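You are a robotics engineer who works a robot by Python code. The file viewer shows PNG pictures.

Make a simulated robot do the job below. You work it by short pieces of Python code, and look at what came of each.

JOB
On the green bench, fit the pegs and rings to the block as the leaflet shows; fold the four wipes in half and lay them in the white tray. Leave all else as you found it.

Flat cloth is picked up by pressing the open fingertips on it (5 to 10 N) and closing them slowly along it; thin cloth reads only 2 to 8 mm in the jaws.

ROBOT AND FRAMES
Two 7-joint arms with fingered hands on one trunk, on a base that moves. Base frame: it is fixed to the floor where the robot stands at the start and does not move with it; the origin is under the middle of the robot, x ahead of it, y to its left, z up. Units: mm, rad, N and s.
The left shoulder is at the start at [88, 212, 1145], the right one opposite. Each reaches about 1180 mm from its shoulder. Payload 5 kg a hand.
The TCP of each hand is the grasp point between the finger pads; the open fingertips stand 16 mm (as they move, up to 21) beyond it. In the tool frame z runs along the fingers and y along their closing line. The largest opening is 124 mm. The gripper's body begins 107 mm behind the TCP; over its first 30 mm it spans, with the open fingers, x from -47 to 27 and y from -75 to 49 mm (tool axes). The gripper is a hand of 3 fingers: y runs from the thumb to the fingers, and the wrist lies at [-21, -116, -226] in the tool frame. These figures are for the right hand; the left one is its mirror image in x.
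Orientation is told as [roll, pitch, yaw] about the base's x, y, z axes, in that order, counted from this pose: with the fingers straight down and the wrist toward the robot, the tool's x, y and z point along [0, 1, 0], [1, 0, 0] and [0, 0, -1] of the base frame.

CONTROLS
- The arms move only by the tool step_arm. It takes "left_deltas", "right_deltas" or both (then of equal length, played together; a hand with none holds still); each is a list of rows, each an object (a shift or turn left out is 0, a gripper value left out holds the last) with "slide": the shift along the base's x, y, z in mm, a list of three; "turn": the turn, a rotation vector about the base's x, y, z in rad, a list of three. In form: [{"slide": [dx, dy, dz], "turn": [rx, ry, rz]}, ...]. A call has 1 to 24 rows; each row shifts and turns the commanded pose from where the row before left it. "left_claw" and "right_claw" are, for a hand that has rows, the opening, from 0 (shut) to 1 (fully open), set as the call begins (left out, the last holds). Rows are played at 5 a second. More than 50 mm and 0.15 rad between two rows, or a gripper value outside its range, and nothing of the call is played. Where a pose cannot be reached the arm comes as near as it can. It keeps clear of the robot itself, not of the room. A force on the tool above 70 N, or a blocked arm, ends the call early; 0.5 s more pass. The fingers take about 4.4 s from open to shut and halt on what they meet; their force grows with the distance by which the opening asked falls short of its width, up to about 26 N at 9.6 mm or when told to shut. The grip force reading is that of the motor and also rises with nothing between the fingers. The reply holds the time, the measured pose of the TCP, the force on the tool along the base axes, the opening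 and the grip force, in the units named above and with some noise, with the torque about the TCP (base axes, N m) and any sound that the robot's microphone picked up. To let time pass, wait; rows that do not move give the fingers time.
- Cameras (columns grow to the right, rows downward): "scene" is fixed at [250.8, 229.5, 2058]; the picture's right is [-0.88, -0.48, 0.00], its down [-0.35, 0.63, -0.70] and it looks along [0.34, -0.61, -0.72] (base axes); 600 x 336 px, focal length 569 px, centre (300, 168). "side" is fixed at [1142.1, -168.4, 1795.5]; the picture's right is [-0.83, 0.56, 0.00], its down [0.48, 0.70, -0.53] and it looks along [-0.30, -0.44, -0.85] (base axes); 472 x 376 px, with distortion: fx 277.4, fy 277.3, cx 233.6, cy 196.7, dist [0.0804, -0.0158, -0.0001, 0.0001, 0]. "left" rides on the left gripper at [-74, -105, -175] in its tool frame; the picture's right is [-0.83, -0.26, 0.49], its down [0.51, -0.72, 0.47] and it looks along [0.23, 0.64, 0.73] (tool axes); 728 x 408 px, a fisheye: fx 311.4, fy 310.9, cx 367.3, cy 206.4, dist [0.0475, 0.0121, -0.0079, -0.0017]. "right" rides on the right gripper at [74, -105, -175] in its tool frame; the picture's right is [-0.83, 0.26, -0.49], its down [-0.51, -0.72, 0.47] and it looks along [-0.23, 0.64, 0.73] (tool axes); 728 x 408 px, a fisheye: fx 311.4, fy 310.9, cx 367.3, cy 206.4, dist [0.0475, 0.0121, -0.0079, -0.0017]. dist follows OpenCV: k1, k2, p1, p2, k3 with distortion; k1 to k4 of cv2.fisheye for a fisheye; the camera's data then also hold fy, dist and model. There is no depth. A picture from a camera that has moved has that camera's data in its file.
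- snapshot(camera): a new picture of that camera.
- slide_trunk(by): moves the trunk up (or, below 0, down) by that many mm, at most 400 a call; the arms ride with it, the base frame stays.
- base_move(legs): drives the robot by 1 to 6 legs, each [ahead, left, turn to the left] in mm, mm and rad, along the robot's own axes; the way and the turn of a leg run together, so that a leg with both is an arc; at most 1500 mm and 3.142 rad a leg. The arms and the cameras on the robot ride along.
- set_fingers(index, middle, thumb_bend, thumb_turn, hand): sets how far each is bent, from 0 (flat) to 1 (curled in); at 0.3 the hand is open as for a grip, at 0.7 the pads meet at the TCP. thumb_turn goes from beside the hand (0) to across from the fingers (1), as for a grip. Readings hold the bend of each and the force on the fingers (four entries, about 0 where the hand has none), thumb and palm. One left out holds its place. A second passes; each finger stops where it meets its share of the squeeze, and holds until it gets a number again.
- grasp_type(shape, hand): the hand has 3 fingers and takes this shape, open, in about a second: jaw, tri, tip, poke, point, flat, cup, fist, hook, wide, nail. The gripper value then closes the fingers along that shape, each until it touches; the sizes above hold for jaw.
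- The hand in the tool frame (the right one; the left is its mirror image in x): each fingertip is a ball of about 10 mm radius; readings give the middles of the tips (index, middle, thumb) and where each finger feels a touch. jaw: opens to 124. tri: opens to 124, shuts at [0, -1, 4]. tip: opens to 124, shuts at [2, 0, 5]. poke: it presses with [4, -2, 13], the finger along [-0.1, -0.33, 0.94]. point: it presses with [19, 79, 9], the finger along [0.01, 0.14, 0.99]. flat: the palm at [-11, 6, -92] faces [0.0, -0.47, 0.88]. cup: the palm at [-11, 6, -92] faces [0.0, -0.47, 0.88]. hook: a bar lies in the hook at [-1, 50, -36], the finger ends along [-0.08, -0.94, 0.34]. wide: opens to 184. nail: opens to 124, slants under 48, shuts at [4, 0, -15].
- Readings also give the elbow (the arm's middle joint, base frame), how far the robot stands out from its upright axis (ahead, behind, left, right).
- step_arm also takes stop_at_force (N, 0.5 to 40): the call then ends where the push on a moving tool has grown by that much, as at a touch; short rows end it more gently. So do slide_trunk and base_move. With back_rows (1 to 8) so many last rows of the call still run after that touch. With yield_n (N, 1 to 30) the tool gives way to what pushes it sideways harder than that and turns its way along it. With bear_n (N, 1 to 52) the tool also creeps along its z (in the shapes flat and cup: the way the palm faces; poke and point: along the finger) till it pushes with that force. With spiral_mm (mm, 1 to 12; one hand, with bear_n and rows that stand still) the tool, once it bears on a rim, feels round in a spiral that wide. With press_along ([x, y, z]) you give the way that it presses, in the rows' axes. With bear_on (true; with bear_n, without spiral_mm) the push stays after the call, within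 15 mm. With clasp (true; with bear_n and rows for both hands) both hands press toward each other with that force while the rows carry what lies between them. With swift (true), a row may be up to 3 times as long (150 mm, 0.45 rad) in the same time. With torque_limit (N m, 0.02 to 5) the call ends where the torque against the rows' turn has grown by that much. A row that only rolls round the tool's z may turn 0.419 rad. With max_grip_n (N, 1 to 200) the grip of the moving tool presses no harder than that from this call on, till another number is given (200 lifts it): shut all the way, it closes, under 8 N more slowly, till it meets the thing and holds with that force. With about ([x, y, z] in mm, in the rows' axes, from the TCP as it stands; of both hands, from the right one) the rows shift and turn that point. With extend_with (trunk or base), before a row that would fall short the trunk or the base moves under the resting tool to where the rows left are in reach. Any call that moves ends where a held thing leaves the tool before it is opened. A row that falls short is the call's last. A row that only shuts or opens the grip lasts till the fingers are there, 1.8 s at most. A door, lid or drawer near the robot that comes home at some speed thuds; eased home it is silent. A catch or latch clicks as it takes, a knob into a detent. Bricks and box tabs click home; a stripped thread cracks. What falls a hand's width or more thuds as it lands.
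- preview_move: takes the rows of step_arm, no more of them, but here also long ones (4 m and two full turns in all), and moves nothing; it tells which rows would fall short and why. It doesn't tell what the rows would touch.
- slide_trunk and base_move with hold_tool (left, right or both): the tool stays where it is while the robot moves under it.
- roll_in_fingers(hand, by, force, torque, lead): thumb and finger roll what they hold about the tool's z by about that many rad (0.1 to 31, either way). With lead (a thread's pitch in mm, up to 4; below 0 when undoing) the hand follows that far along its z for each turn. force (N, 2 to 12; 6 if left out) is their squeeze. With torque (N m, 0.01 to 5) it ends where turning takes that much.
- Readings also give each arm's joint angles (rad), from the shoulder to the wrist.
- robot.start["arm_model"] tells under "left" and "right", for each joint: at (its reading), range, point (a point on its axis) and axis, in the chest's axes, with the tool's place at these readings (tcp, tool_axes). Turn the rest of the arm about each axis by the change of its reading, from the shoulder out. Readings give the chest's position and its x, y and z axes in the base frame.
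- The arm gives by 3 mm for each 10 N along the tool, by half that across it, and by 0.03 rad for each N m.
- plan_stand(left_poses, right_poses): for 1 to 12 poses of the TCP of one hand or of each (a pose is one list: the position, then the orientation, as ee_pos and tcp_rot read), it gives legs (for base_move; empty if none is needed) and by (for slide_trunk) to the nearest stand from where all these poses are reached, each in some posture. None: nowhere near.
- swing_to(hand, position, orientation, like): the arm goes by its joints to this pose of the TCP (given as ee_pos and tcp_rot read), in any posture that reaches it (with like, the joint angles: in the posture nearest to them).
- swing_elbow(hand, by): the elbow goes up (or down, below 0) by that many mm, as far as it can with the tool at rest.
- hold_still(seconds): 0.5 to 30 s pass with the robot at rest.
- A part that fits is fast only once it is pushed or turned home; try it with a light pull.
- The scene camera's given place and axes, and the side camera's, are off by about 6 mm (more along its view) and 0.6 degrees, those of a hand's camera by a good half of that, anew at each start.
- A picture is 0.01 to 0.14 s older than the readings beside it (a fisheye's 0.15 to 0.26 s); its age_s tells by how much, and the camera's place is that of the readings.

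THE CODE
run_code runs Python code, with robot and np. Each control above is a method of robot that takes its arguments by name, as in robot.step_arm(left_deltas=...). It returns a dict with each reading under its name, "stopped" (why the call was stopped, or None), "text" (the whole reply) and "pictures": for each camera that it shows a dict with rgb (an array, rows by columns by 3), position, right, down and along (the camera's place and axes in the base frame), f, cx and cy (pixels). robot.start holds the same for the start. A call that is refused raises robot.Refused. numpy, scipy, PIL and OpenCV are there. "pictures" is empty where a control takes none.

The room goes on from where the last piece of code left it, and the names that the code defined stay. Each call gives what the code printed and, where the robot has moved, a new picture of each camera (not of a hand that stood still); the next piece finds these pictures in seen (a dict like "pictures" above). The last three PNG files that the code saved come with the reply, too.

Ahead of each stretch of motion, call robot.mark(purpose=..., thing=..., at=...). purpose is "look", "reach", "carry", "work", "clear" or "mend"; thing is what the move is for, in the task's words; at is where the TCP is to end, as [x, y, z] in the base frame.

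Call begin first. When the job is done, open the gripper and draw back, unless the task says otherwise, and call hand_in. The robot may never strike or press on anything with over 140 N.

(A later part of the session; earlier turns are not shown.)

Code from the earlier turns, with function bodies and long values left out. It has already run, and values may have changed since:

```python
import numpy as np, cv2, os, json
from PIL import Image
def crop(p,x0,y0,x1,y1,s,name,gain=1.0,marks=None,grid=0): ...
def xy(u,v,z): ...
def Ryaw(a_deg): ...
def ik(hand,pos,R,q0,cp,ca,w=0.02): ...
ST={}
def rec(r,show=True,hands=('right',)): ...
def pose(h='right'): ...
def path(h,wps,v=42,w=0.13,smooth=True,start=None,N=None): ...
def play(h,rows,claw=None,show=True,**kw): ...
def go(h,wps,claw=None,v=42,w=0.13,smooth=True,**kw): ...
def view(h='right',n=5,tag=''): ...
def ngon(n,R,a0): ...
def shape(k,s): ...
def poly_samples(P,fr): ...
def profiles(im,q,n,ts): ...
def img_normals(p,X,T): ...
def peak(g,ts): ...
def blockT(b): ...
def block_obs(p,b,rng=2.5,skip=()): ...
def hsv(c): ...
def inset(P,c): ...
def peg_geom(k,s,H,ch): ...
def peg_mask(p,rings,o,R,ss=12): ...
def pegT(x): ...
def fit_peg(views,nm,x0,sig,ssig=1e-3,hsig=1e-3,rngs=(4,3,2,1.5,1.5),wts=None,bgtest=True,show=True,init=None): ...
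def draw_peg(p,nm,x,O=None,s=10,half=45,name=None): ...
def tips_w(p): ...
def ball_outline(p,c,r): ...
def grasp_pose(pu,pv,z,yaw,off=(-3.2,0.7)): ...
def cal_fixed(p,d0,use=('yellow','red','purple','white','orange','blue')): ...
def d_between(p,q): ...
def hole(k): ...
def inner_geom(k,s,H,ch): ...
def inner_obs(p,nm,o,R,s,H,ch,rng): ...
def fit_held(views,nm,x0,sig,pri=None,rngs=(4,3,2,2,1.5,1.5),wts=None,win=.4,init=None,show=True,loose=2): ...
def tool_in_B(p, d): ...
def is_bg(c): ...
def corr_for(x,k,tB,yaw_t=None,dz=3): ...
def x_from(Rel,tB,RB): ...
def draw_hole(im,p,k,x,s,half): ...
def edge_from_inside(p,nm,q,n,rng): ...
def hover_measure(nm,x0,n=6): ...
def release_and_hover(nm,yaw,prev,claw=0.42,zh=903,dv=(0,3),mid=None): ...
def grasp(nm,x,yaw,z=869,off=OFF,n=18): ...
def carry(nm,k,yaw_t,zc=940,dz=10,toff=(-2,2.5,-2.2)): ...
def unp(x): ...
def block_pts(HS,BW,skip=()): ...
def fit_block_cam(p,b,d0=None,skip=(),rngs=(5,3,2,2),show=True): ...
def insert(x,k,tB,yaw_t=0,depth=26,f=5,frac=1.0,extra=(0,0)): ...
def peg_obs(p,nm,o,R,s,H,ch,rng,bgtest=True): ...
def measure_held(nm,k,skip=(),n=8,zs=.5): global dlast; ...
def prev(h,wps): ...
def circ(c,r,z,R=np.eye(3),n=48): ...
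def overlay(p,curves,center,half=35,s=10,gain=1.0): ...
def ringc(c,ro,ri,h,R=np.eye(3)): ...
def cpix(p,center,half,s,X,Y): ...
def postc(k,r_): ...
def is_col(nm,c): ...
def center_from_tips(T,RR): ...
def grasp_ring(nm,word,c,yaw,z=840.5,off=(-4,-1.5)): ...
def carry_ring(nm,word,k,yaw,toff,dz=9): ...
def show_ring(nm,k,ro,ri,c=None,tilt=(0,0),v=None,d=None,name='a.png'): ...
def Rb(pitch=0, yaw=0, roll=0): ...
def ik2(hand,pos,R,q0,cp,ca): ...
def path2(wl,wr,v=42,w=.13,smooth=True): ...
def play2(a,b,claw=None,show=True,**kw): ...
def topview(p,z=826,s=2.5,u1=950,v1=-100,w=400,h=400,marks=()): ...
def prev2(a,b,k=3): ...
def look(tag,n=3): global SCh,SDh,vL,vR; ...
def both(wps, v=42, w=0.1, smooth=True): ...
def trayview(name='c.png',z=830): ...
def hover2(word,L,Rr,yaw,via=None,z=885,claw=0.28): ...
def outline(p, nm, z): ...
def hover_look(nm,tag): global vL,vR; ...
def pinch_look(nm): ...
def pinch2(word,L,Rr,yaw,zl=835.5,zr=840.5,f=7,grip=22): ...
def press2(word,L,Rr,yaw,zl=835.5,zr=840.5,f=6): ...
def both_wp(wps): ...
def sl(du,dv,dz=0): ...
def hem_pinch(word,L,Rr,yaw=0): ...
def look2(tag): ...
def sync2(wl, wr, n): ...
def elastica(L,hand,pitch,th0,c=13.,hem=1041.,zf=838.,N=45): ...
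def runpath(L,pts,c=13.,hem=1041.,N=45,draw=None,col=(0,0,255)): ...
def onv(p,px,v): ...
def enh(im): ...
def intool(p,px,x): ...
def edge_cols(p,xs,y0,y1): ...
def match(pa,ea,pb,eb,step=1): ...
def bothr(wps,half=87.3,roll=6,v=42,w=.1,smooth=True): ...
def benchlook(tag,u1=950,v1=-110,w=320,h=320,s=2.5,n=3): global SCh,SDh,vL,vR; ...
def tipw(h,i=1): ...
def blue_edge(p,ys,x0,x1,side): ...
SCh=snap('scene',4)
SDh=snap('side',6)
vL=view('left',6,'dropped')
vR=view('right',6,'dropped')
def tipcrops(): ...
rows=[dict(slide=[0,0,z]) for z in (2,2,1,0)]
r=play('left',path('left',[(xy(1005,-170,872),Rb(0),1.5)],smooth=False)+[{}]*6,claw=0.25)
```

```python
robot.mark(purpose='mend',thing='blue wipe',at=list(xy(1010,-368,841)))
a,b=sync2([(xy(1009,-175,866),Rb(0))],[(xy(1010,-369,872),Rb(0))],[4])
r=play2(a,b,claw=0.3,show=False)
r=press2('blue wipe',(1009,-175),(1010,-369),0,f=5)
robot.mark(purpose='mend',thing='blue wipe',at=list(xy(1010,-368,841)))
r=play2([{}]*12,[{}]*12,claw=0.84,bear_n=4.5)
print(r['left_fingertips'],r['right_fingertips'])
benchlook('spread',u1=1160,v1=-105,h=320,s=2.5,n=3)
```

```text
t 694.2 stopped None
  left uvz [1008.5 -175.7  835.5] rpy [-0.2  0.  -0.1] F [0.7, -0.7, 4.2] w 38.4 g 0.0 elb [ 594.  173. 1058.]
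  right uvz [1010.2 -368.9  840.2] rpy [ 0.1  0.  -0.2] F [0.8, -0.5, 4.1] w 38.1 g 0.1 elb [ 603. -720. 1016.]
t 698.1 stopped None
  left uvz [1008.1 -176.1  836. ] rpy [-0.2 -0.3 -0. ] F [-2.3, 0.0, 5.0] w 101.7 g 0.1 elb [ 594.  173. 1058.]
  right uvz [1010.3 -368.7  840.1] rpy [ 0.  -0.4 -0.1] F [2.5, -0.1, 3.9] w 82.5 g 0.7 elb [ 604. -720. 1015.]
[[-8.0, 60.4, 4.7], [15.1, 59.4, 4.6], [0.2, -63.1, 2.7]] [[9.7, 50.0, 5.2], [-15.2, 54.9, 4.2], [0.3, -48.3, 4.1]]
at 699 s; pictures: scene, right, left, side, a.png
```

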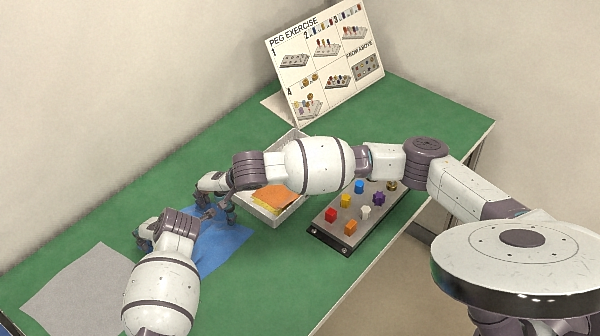

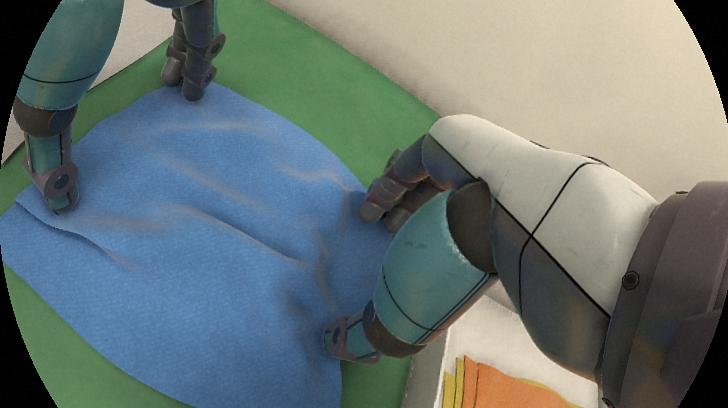

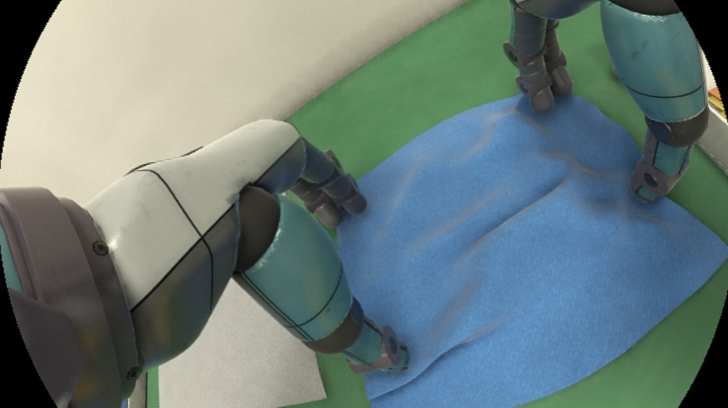

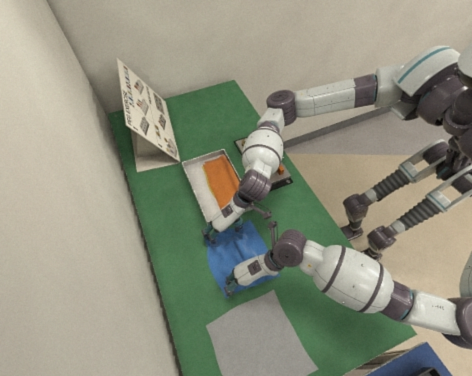

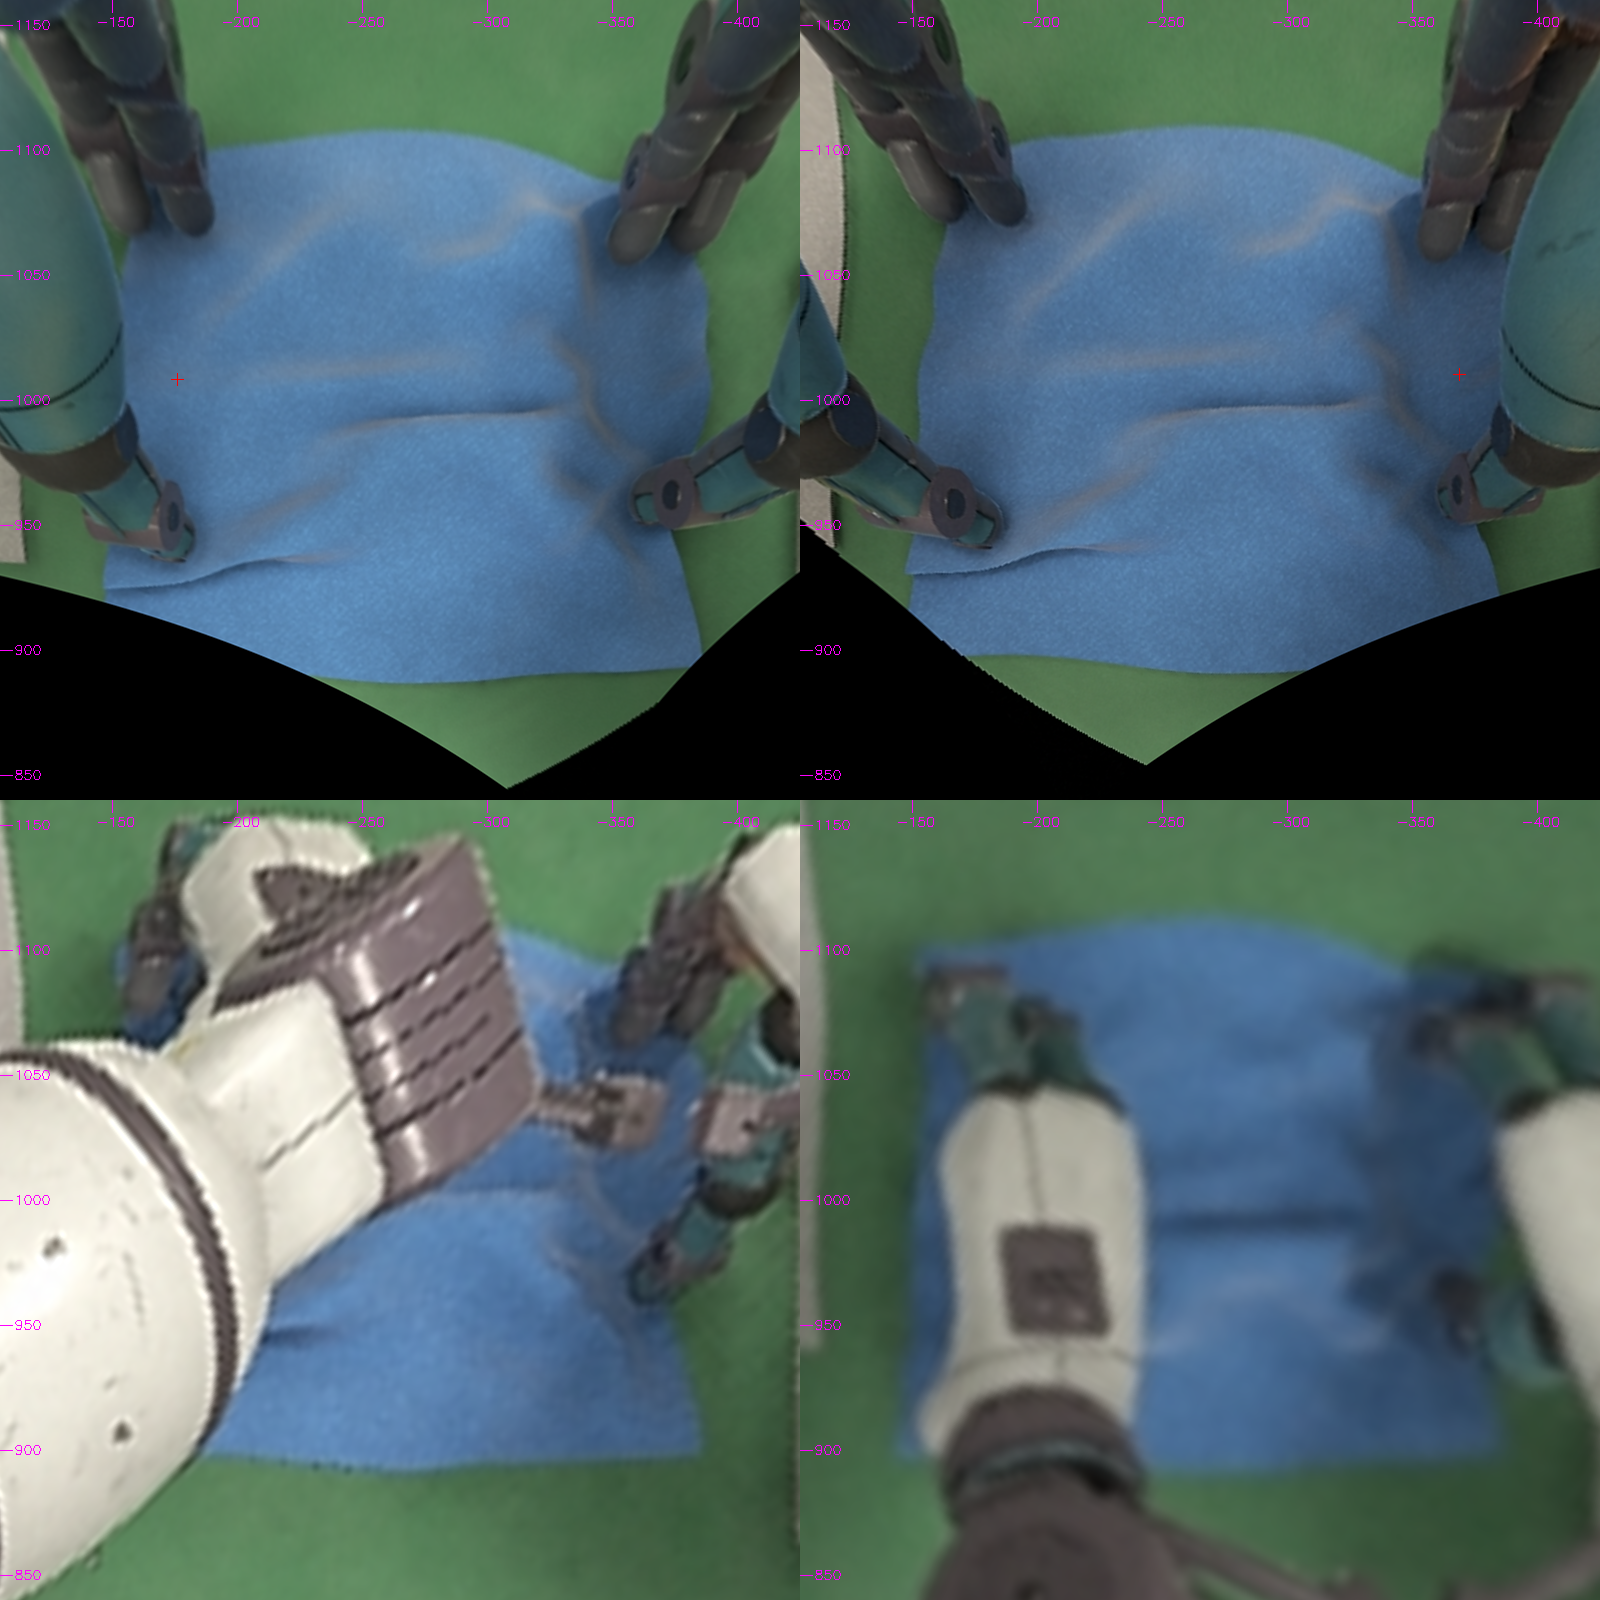

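```python
benchlook('b0',u1=1180,v1=-100,w=340,h=340,s=2.2)
print(tipw('left',0),tipw('left',1),tipw('left',2)); print(tipw('right',0),tipw('right',1),tipw('right',2))
Image.fromarray(np.hstack([crop(SCh,0,0,600,336,1.6,None)[:537],crop(SDh,0,0,472,376,1.43,None)[:537]])).save('b.png')
Image.fromarray(np.vstack([crop(vL,0,0,728,408,1.6,None),crop(vR,0,0,728,408,1.6,None)])).save('c.png')
```

```text
[1068.542 -184.092  831.626] [1067.542 -160.992  831.652] [ 945.033 -175.884  832.984]
[1060.368 -359.098  835.25 ] [1065.21  -384.008  836.284] [ 962.044 -368.3    835.662]
at 699 s; pictures: a.png, b.png, c.png
```

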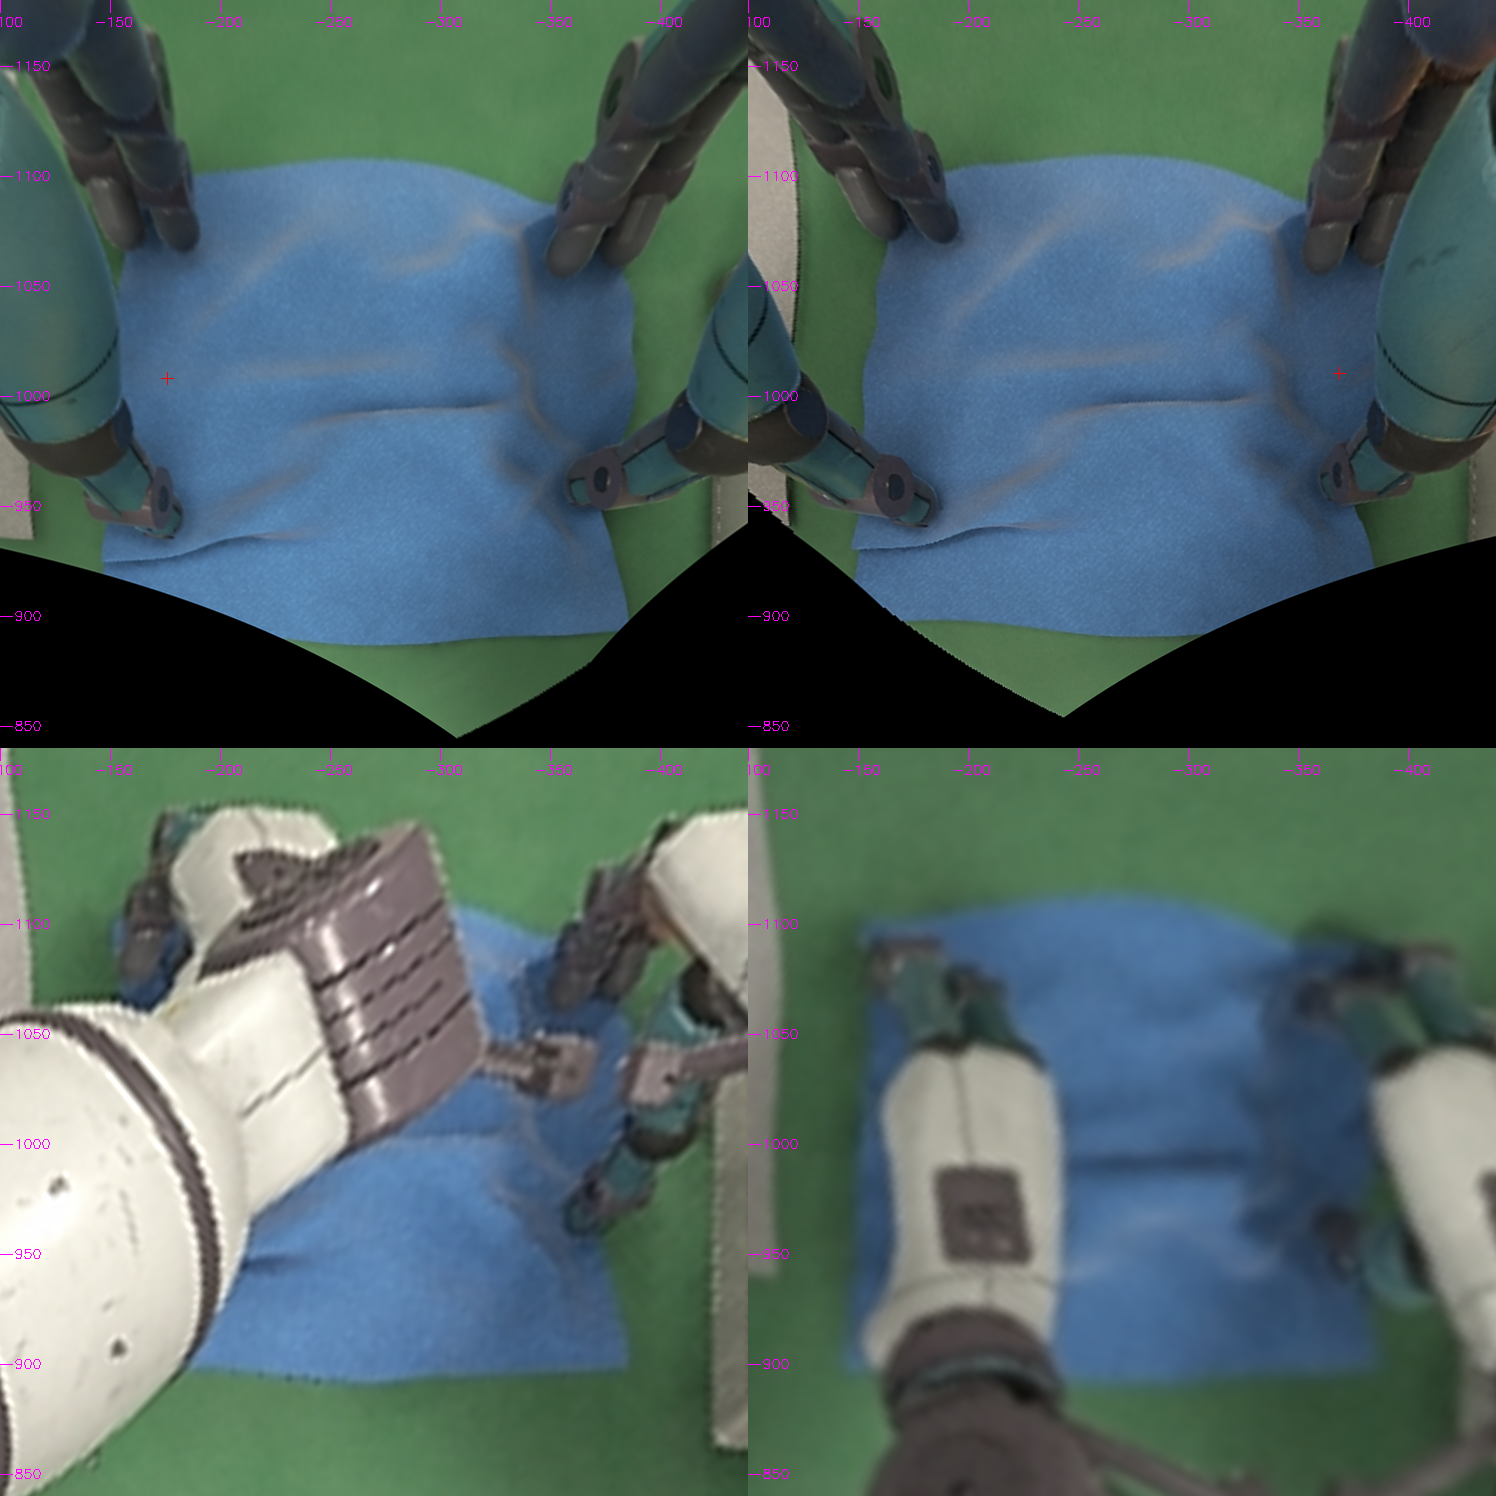

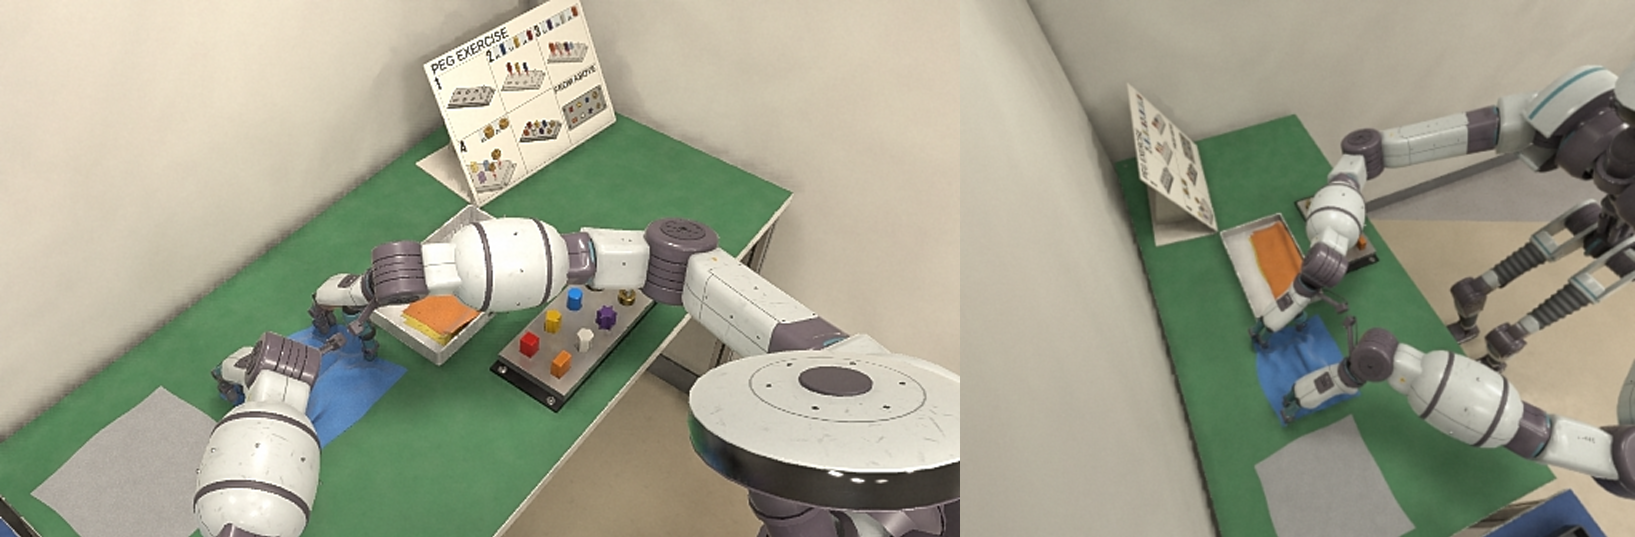

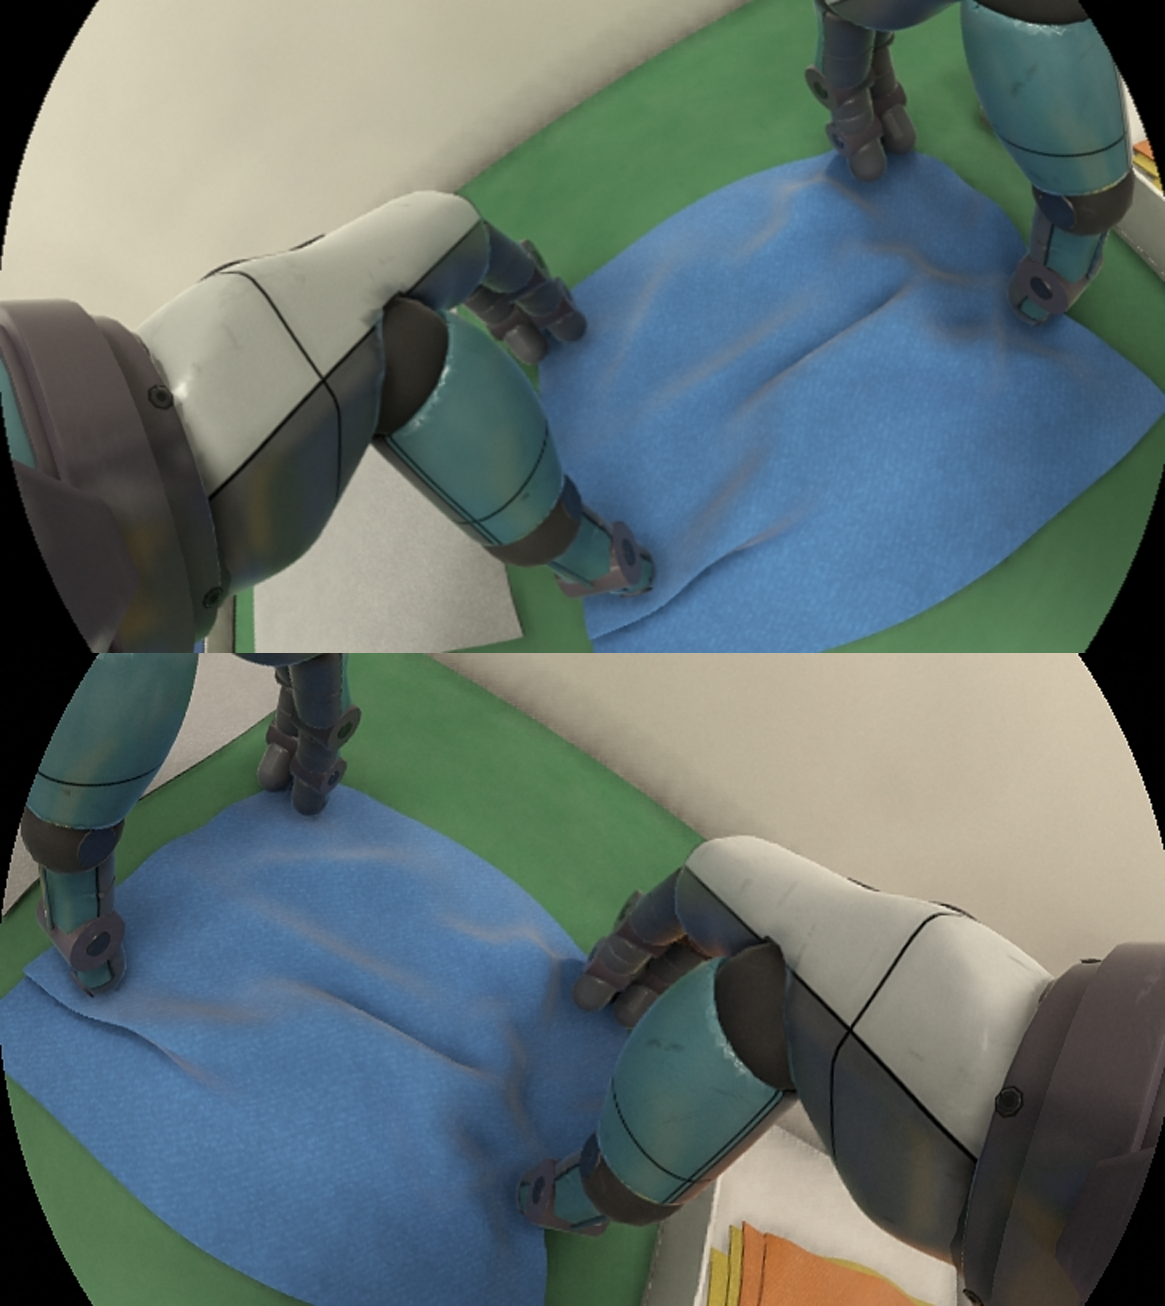

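```python
def tcp_for_tip(h,tip_uvz,R,t=None):
    t=np.array(t if t is not None else ([16,22,5] if h=='left' else [-16,22,5]),float)
    return xy(*tip_uvz)-R@t
RLd,RRd=Rb(8,0,-10),Rb(8,0,10)
robot.mark(purpose='mend',thing='blue wipe',at=list(tcp_for_tip('right',(903,-378,850),RRd)))
r=play2([dict(slide=[0,0,z]) for z in (6,12,12)],[dict(slide=[0,0,z]) for z in (6,12,12)],show=False)
wl=[(tcp_for_tip('left',(1010,-160,875),Rb(2,0,-3)),Rb(2,0,-3),14),(tcp_for_tip('left',(915,-155,866),RLd),RLd,14),(tcp_for_tip('left',(906,-155,850),RLd),RLd,8)]
wr=[(tcp_for_tip('right',(1010,-382,879),Rb(2,0,3)),Rb(2,0,3),14),(tcp_for_tip('right',(912,-378,870),RRd),RRd,14),(tcp_for_tip('right',(903,-378,854),RRd),RRd,8)]
a,b=path2(wl,wr); prev2(a,b)
r=play2(a,b,claw=0.2)
for h in('left','right'): print(h,[tipw(h,i).round(1) for i in range(3)],ST[h+'_fingertips'])
benchlook('b1',u1=1160,v1=-100,w=340,h=340,s=2.2)
tipcrops()
```

```text
14 every row is in reach
left fingertips at the last pose, as now bent (base frame): [[894.0, -356.0, 849.0], [899.0, -333.0, 845.0], [775.0, -324.0, 867.0]]
right fingertips at the last pose, as now bent (base frame): [[858.0, -527.0, 853.0], [853.0, -550.0, 849.0], [735.0, -513.0, 870.0]]
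t 703.2 stopped None
  left uvz [ 885.5 -170.2  860.9] rpy [-9.5  8.  -0.1] F [-0.3, 0.0, 1.6] w 23.4 g 0.0 elb [ 539.  244. 1059.]
  right uvz [ 883.2 -363.4  864.8] rpy [ 9.8  8.1 -0.2] F [0.0, 0.4, -0.2] w 23.1 g 0.0 elb [ 560. -783. 1003.]
left [array([ 907.4, -179.8,  854.2]), array([ 906.4, -156.9,  850. ]), array([ 861.8, -171.1,  859.6])] [[-8.9, 22.6, 5.1], [14.4, 22.1, 5.6], [-0.2, -23.3, 4.7]]
right [array([ 903.6, -354.3,  858.3]), array([ 903.6, -378.1,  854.7]), array([ 859.2, -362.4,  864.5])] [[8.4, 21.1, 5.1], [-15.6, 21.7, 4.5], [0.2, -23.7, 3.8]]
at 703 s; pictures: scene, right, left, side, a.png, b.png
```

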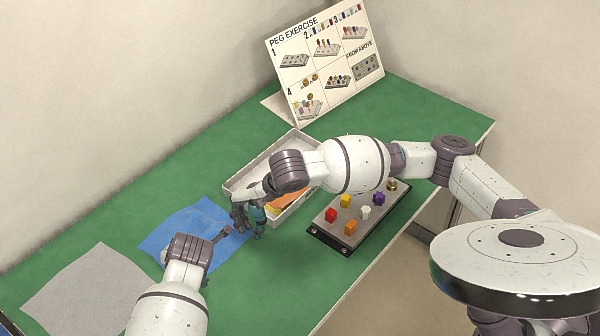

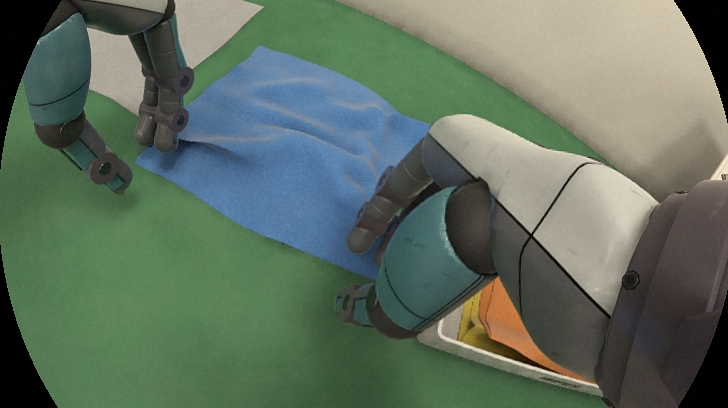

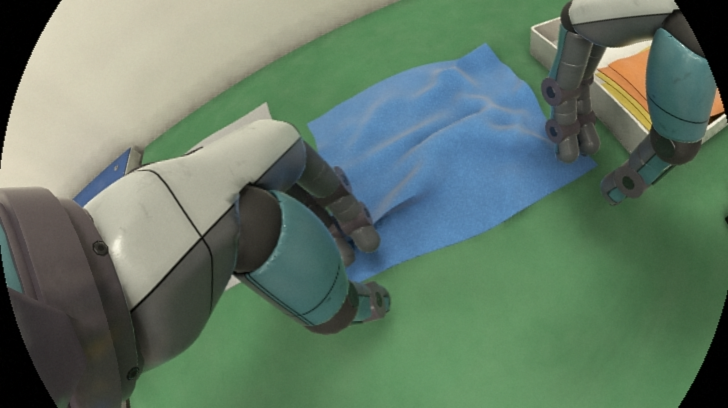

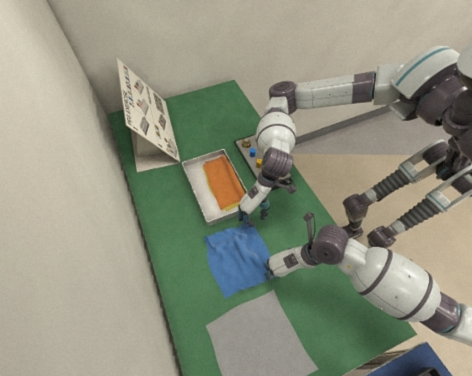

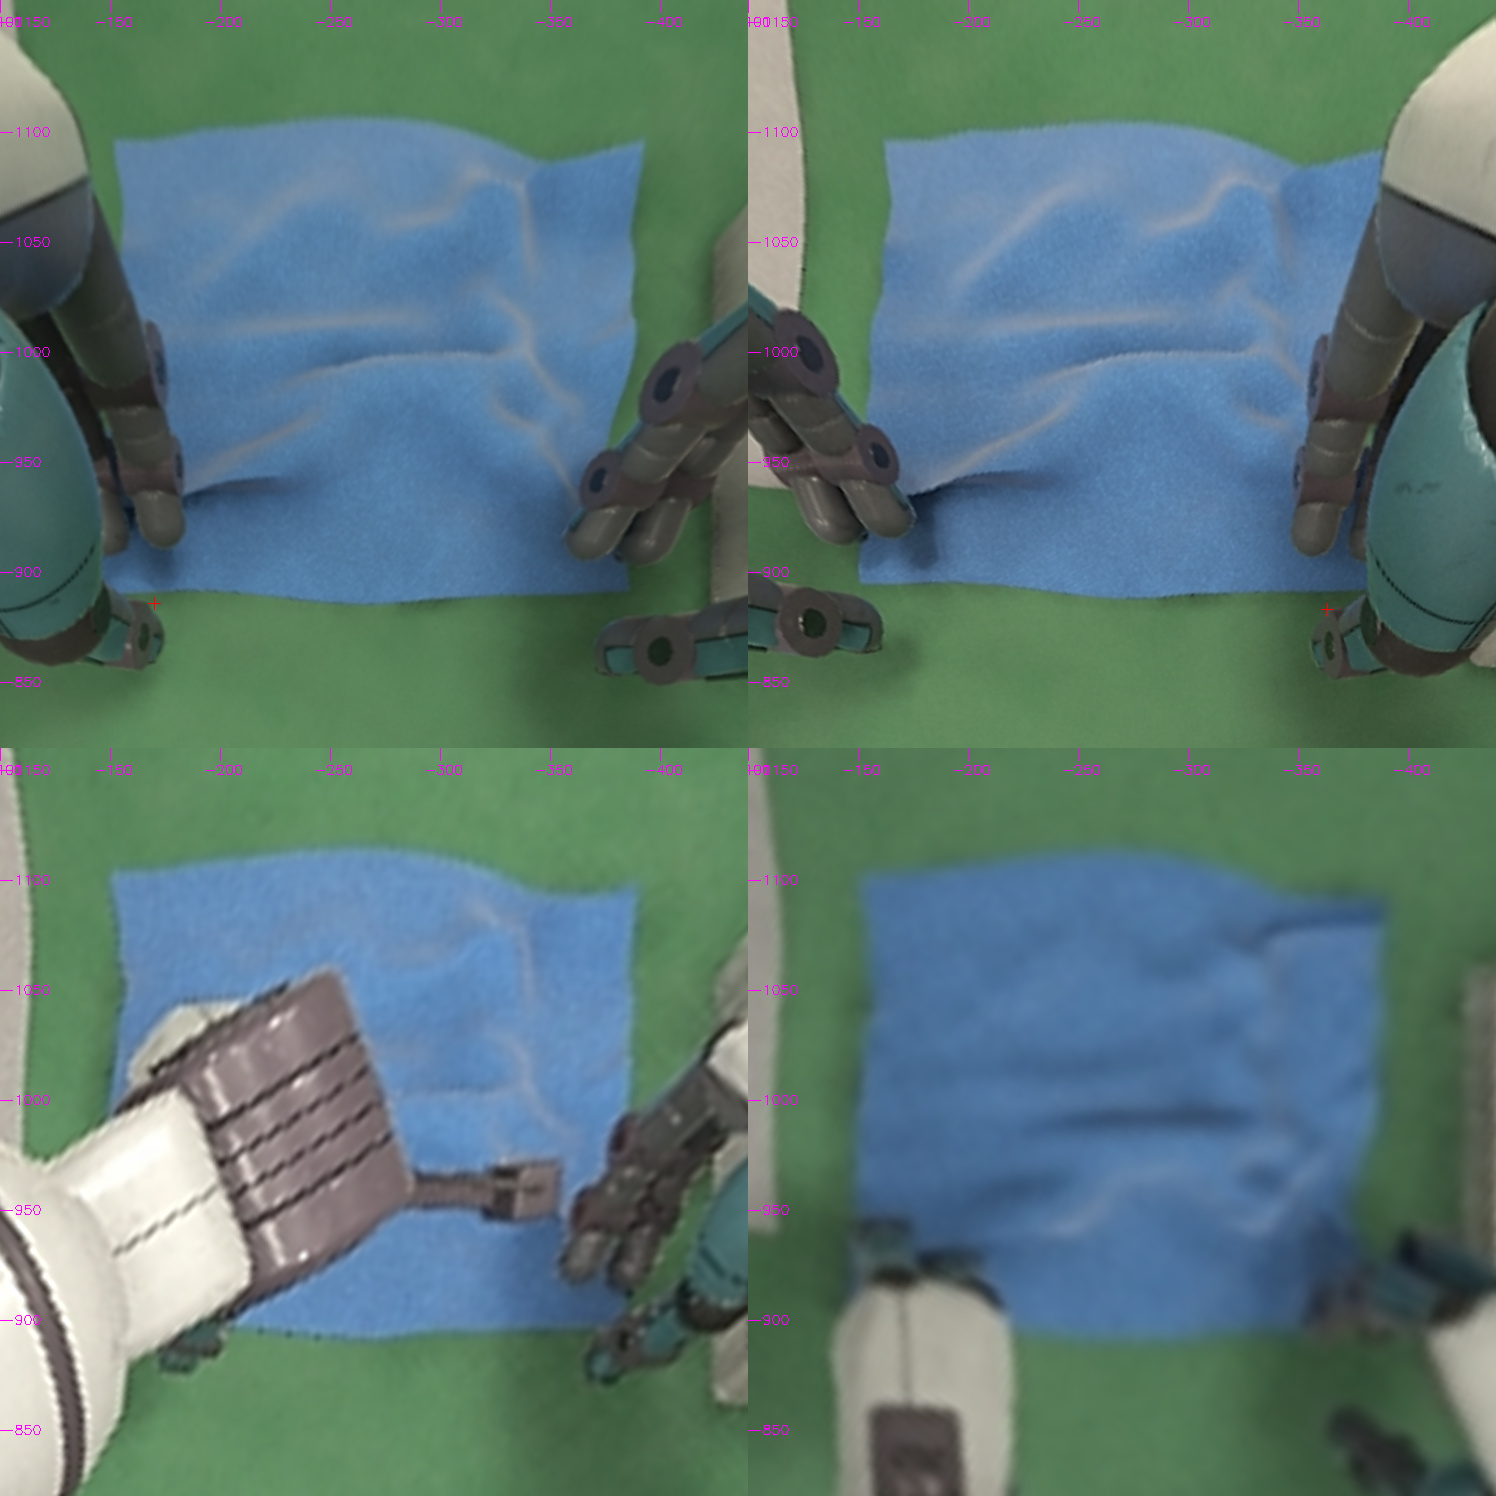

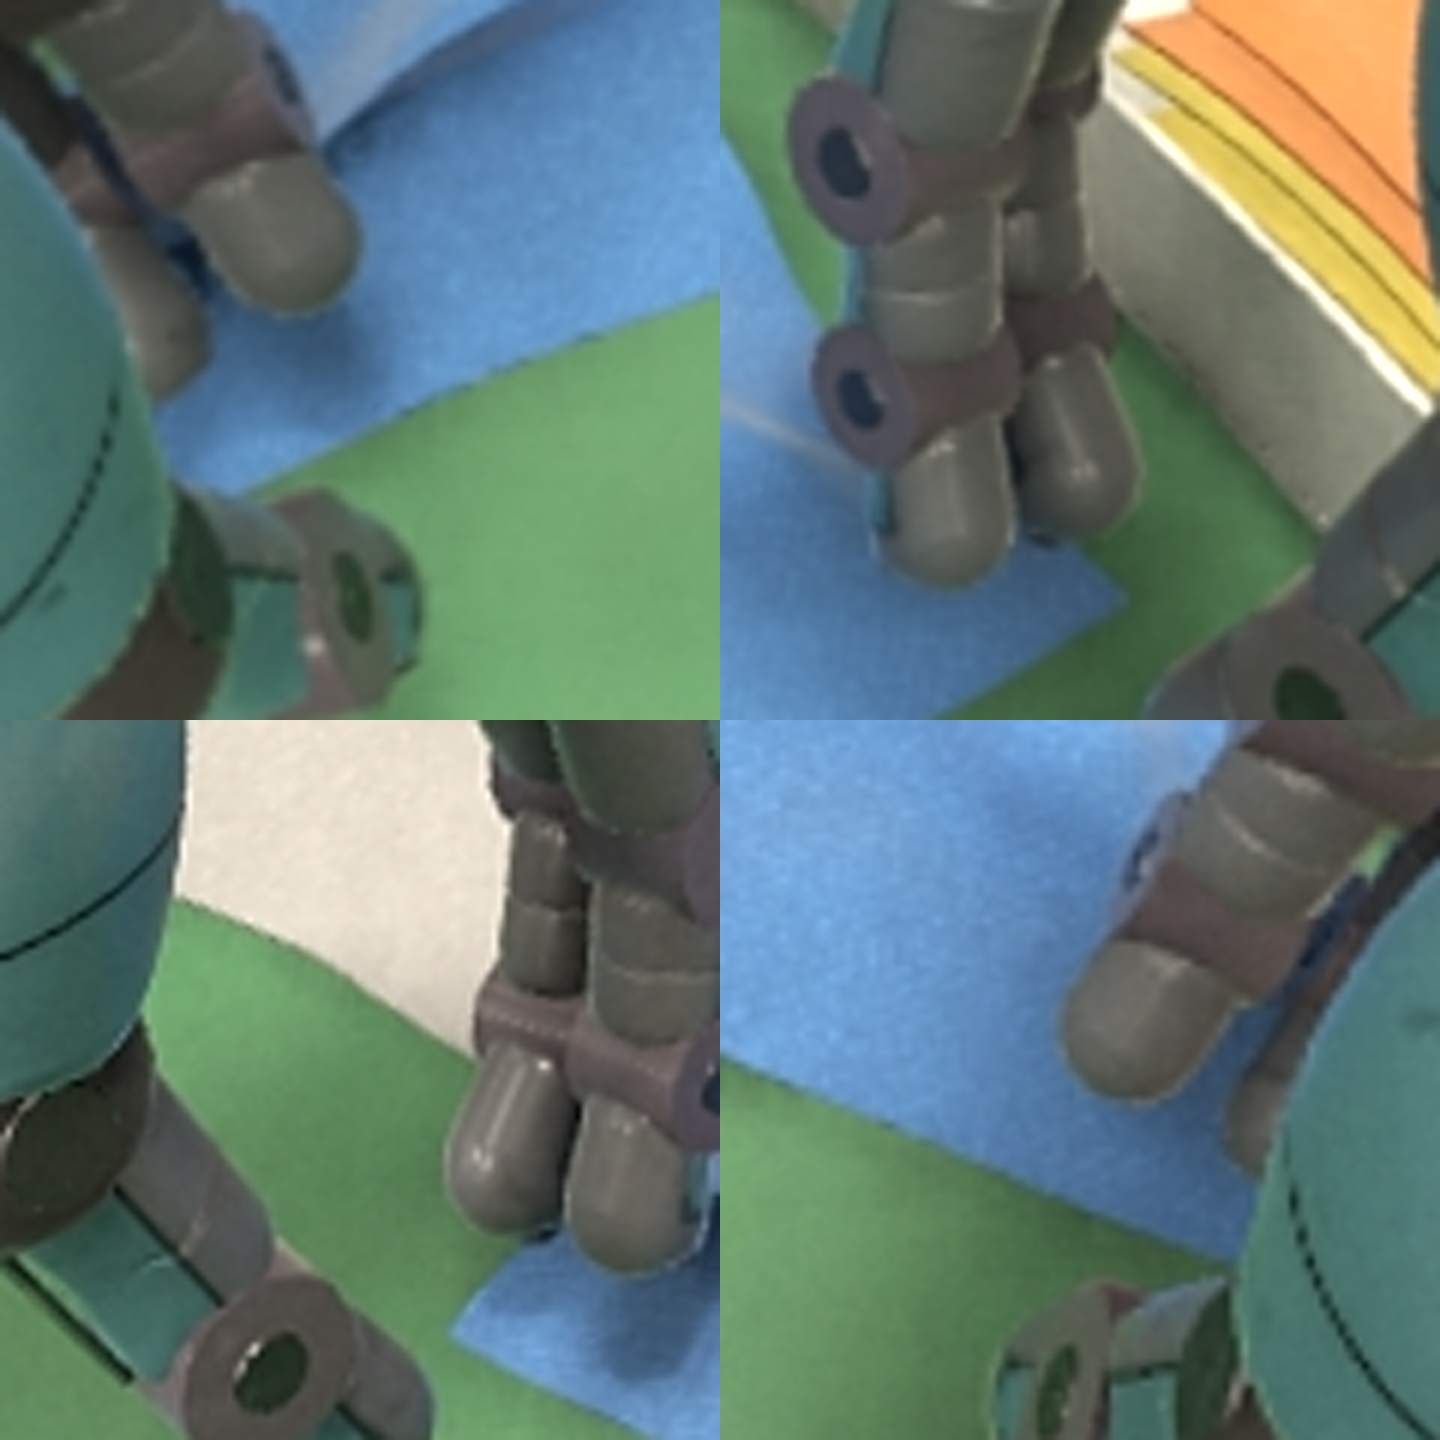

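```python
robot.mark(purpose='mend',thing='blue wipe',at=list(tcp_for_tip('right',(808,-383,835),RRd)))
dl=np.array([899.5,-156.5,833])-tipw('left'); dr=np.array([901,-379,837.5])-tipw('right')
r=play2([dict(slide=sl(*(dl*f))) for f in(.4,.4,.2)],[dict(slide=sl(*(dr*f))) for f in(.4,.4,.2)],show=False)
r=play2([{}]*5,[{}]*5,bear_n=5,press_along=[0,0,-1])
print(tipw('left'),tipw('right'))
st=[3,6,8,8,8,8,8,8,8,8,8,8,6,3]
if min(r['left_contact_force'][2],r['right_contact_force'][2])>3:
    r=play2([dict(slide=sl(-s,s*0.035)) for s in st],[dict(slide=sl(-s,-s*0.035)) for s in st],bear_n=5,press_along=[0,0,-1])
print(tipw('left'),tipw('right'))
benchlook('b2',u1=1110,v1=-100,w=340,h=340,s=2.2)
tipcrops()
```

```text
t 705.4 stopped None
  left uvz [ 878.6 -169.6  840.9] rpy [-9.5  7.9 -0.1] F [1.1, -0.4, 3.8] w 23.4 g 0.0 elb [ 534.  246. 1049.]
  right uvz [ 880.7 -364.7  844.2] rpy [ 9.7  7.8 -0.2] F [1.1, -0.6, 4.2] w 23.4 g 0.1 elb [ 554. -785.  993.]
[ 899.428 -156.336  830.033] [ 900.585 -378.554  834.478]
t 708.7 stopped None
  left uvz [ 781.3 -165.8  841. ] rpy [-9.8  7.9 -0.2] F [2.2, -2.4, 5.3] w 24.6 g 0.1 elb [ 491.  285. 1044.]
  right uvz [ 783.1 -367.3  844.2] rpy [ 9.8  7.6 -0. ] F [3.1, -0.2, 4.6] w 23.7 g 0.1 elb [ 517. -820.  981.]
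[ 801.979 -150.702  830.474] [ 805.017 -382.628  833.992]
at 709 s; pictures: scene, right, left, side, a.png, b.png
```

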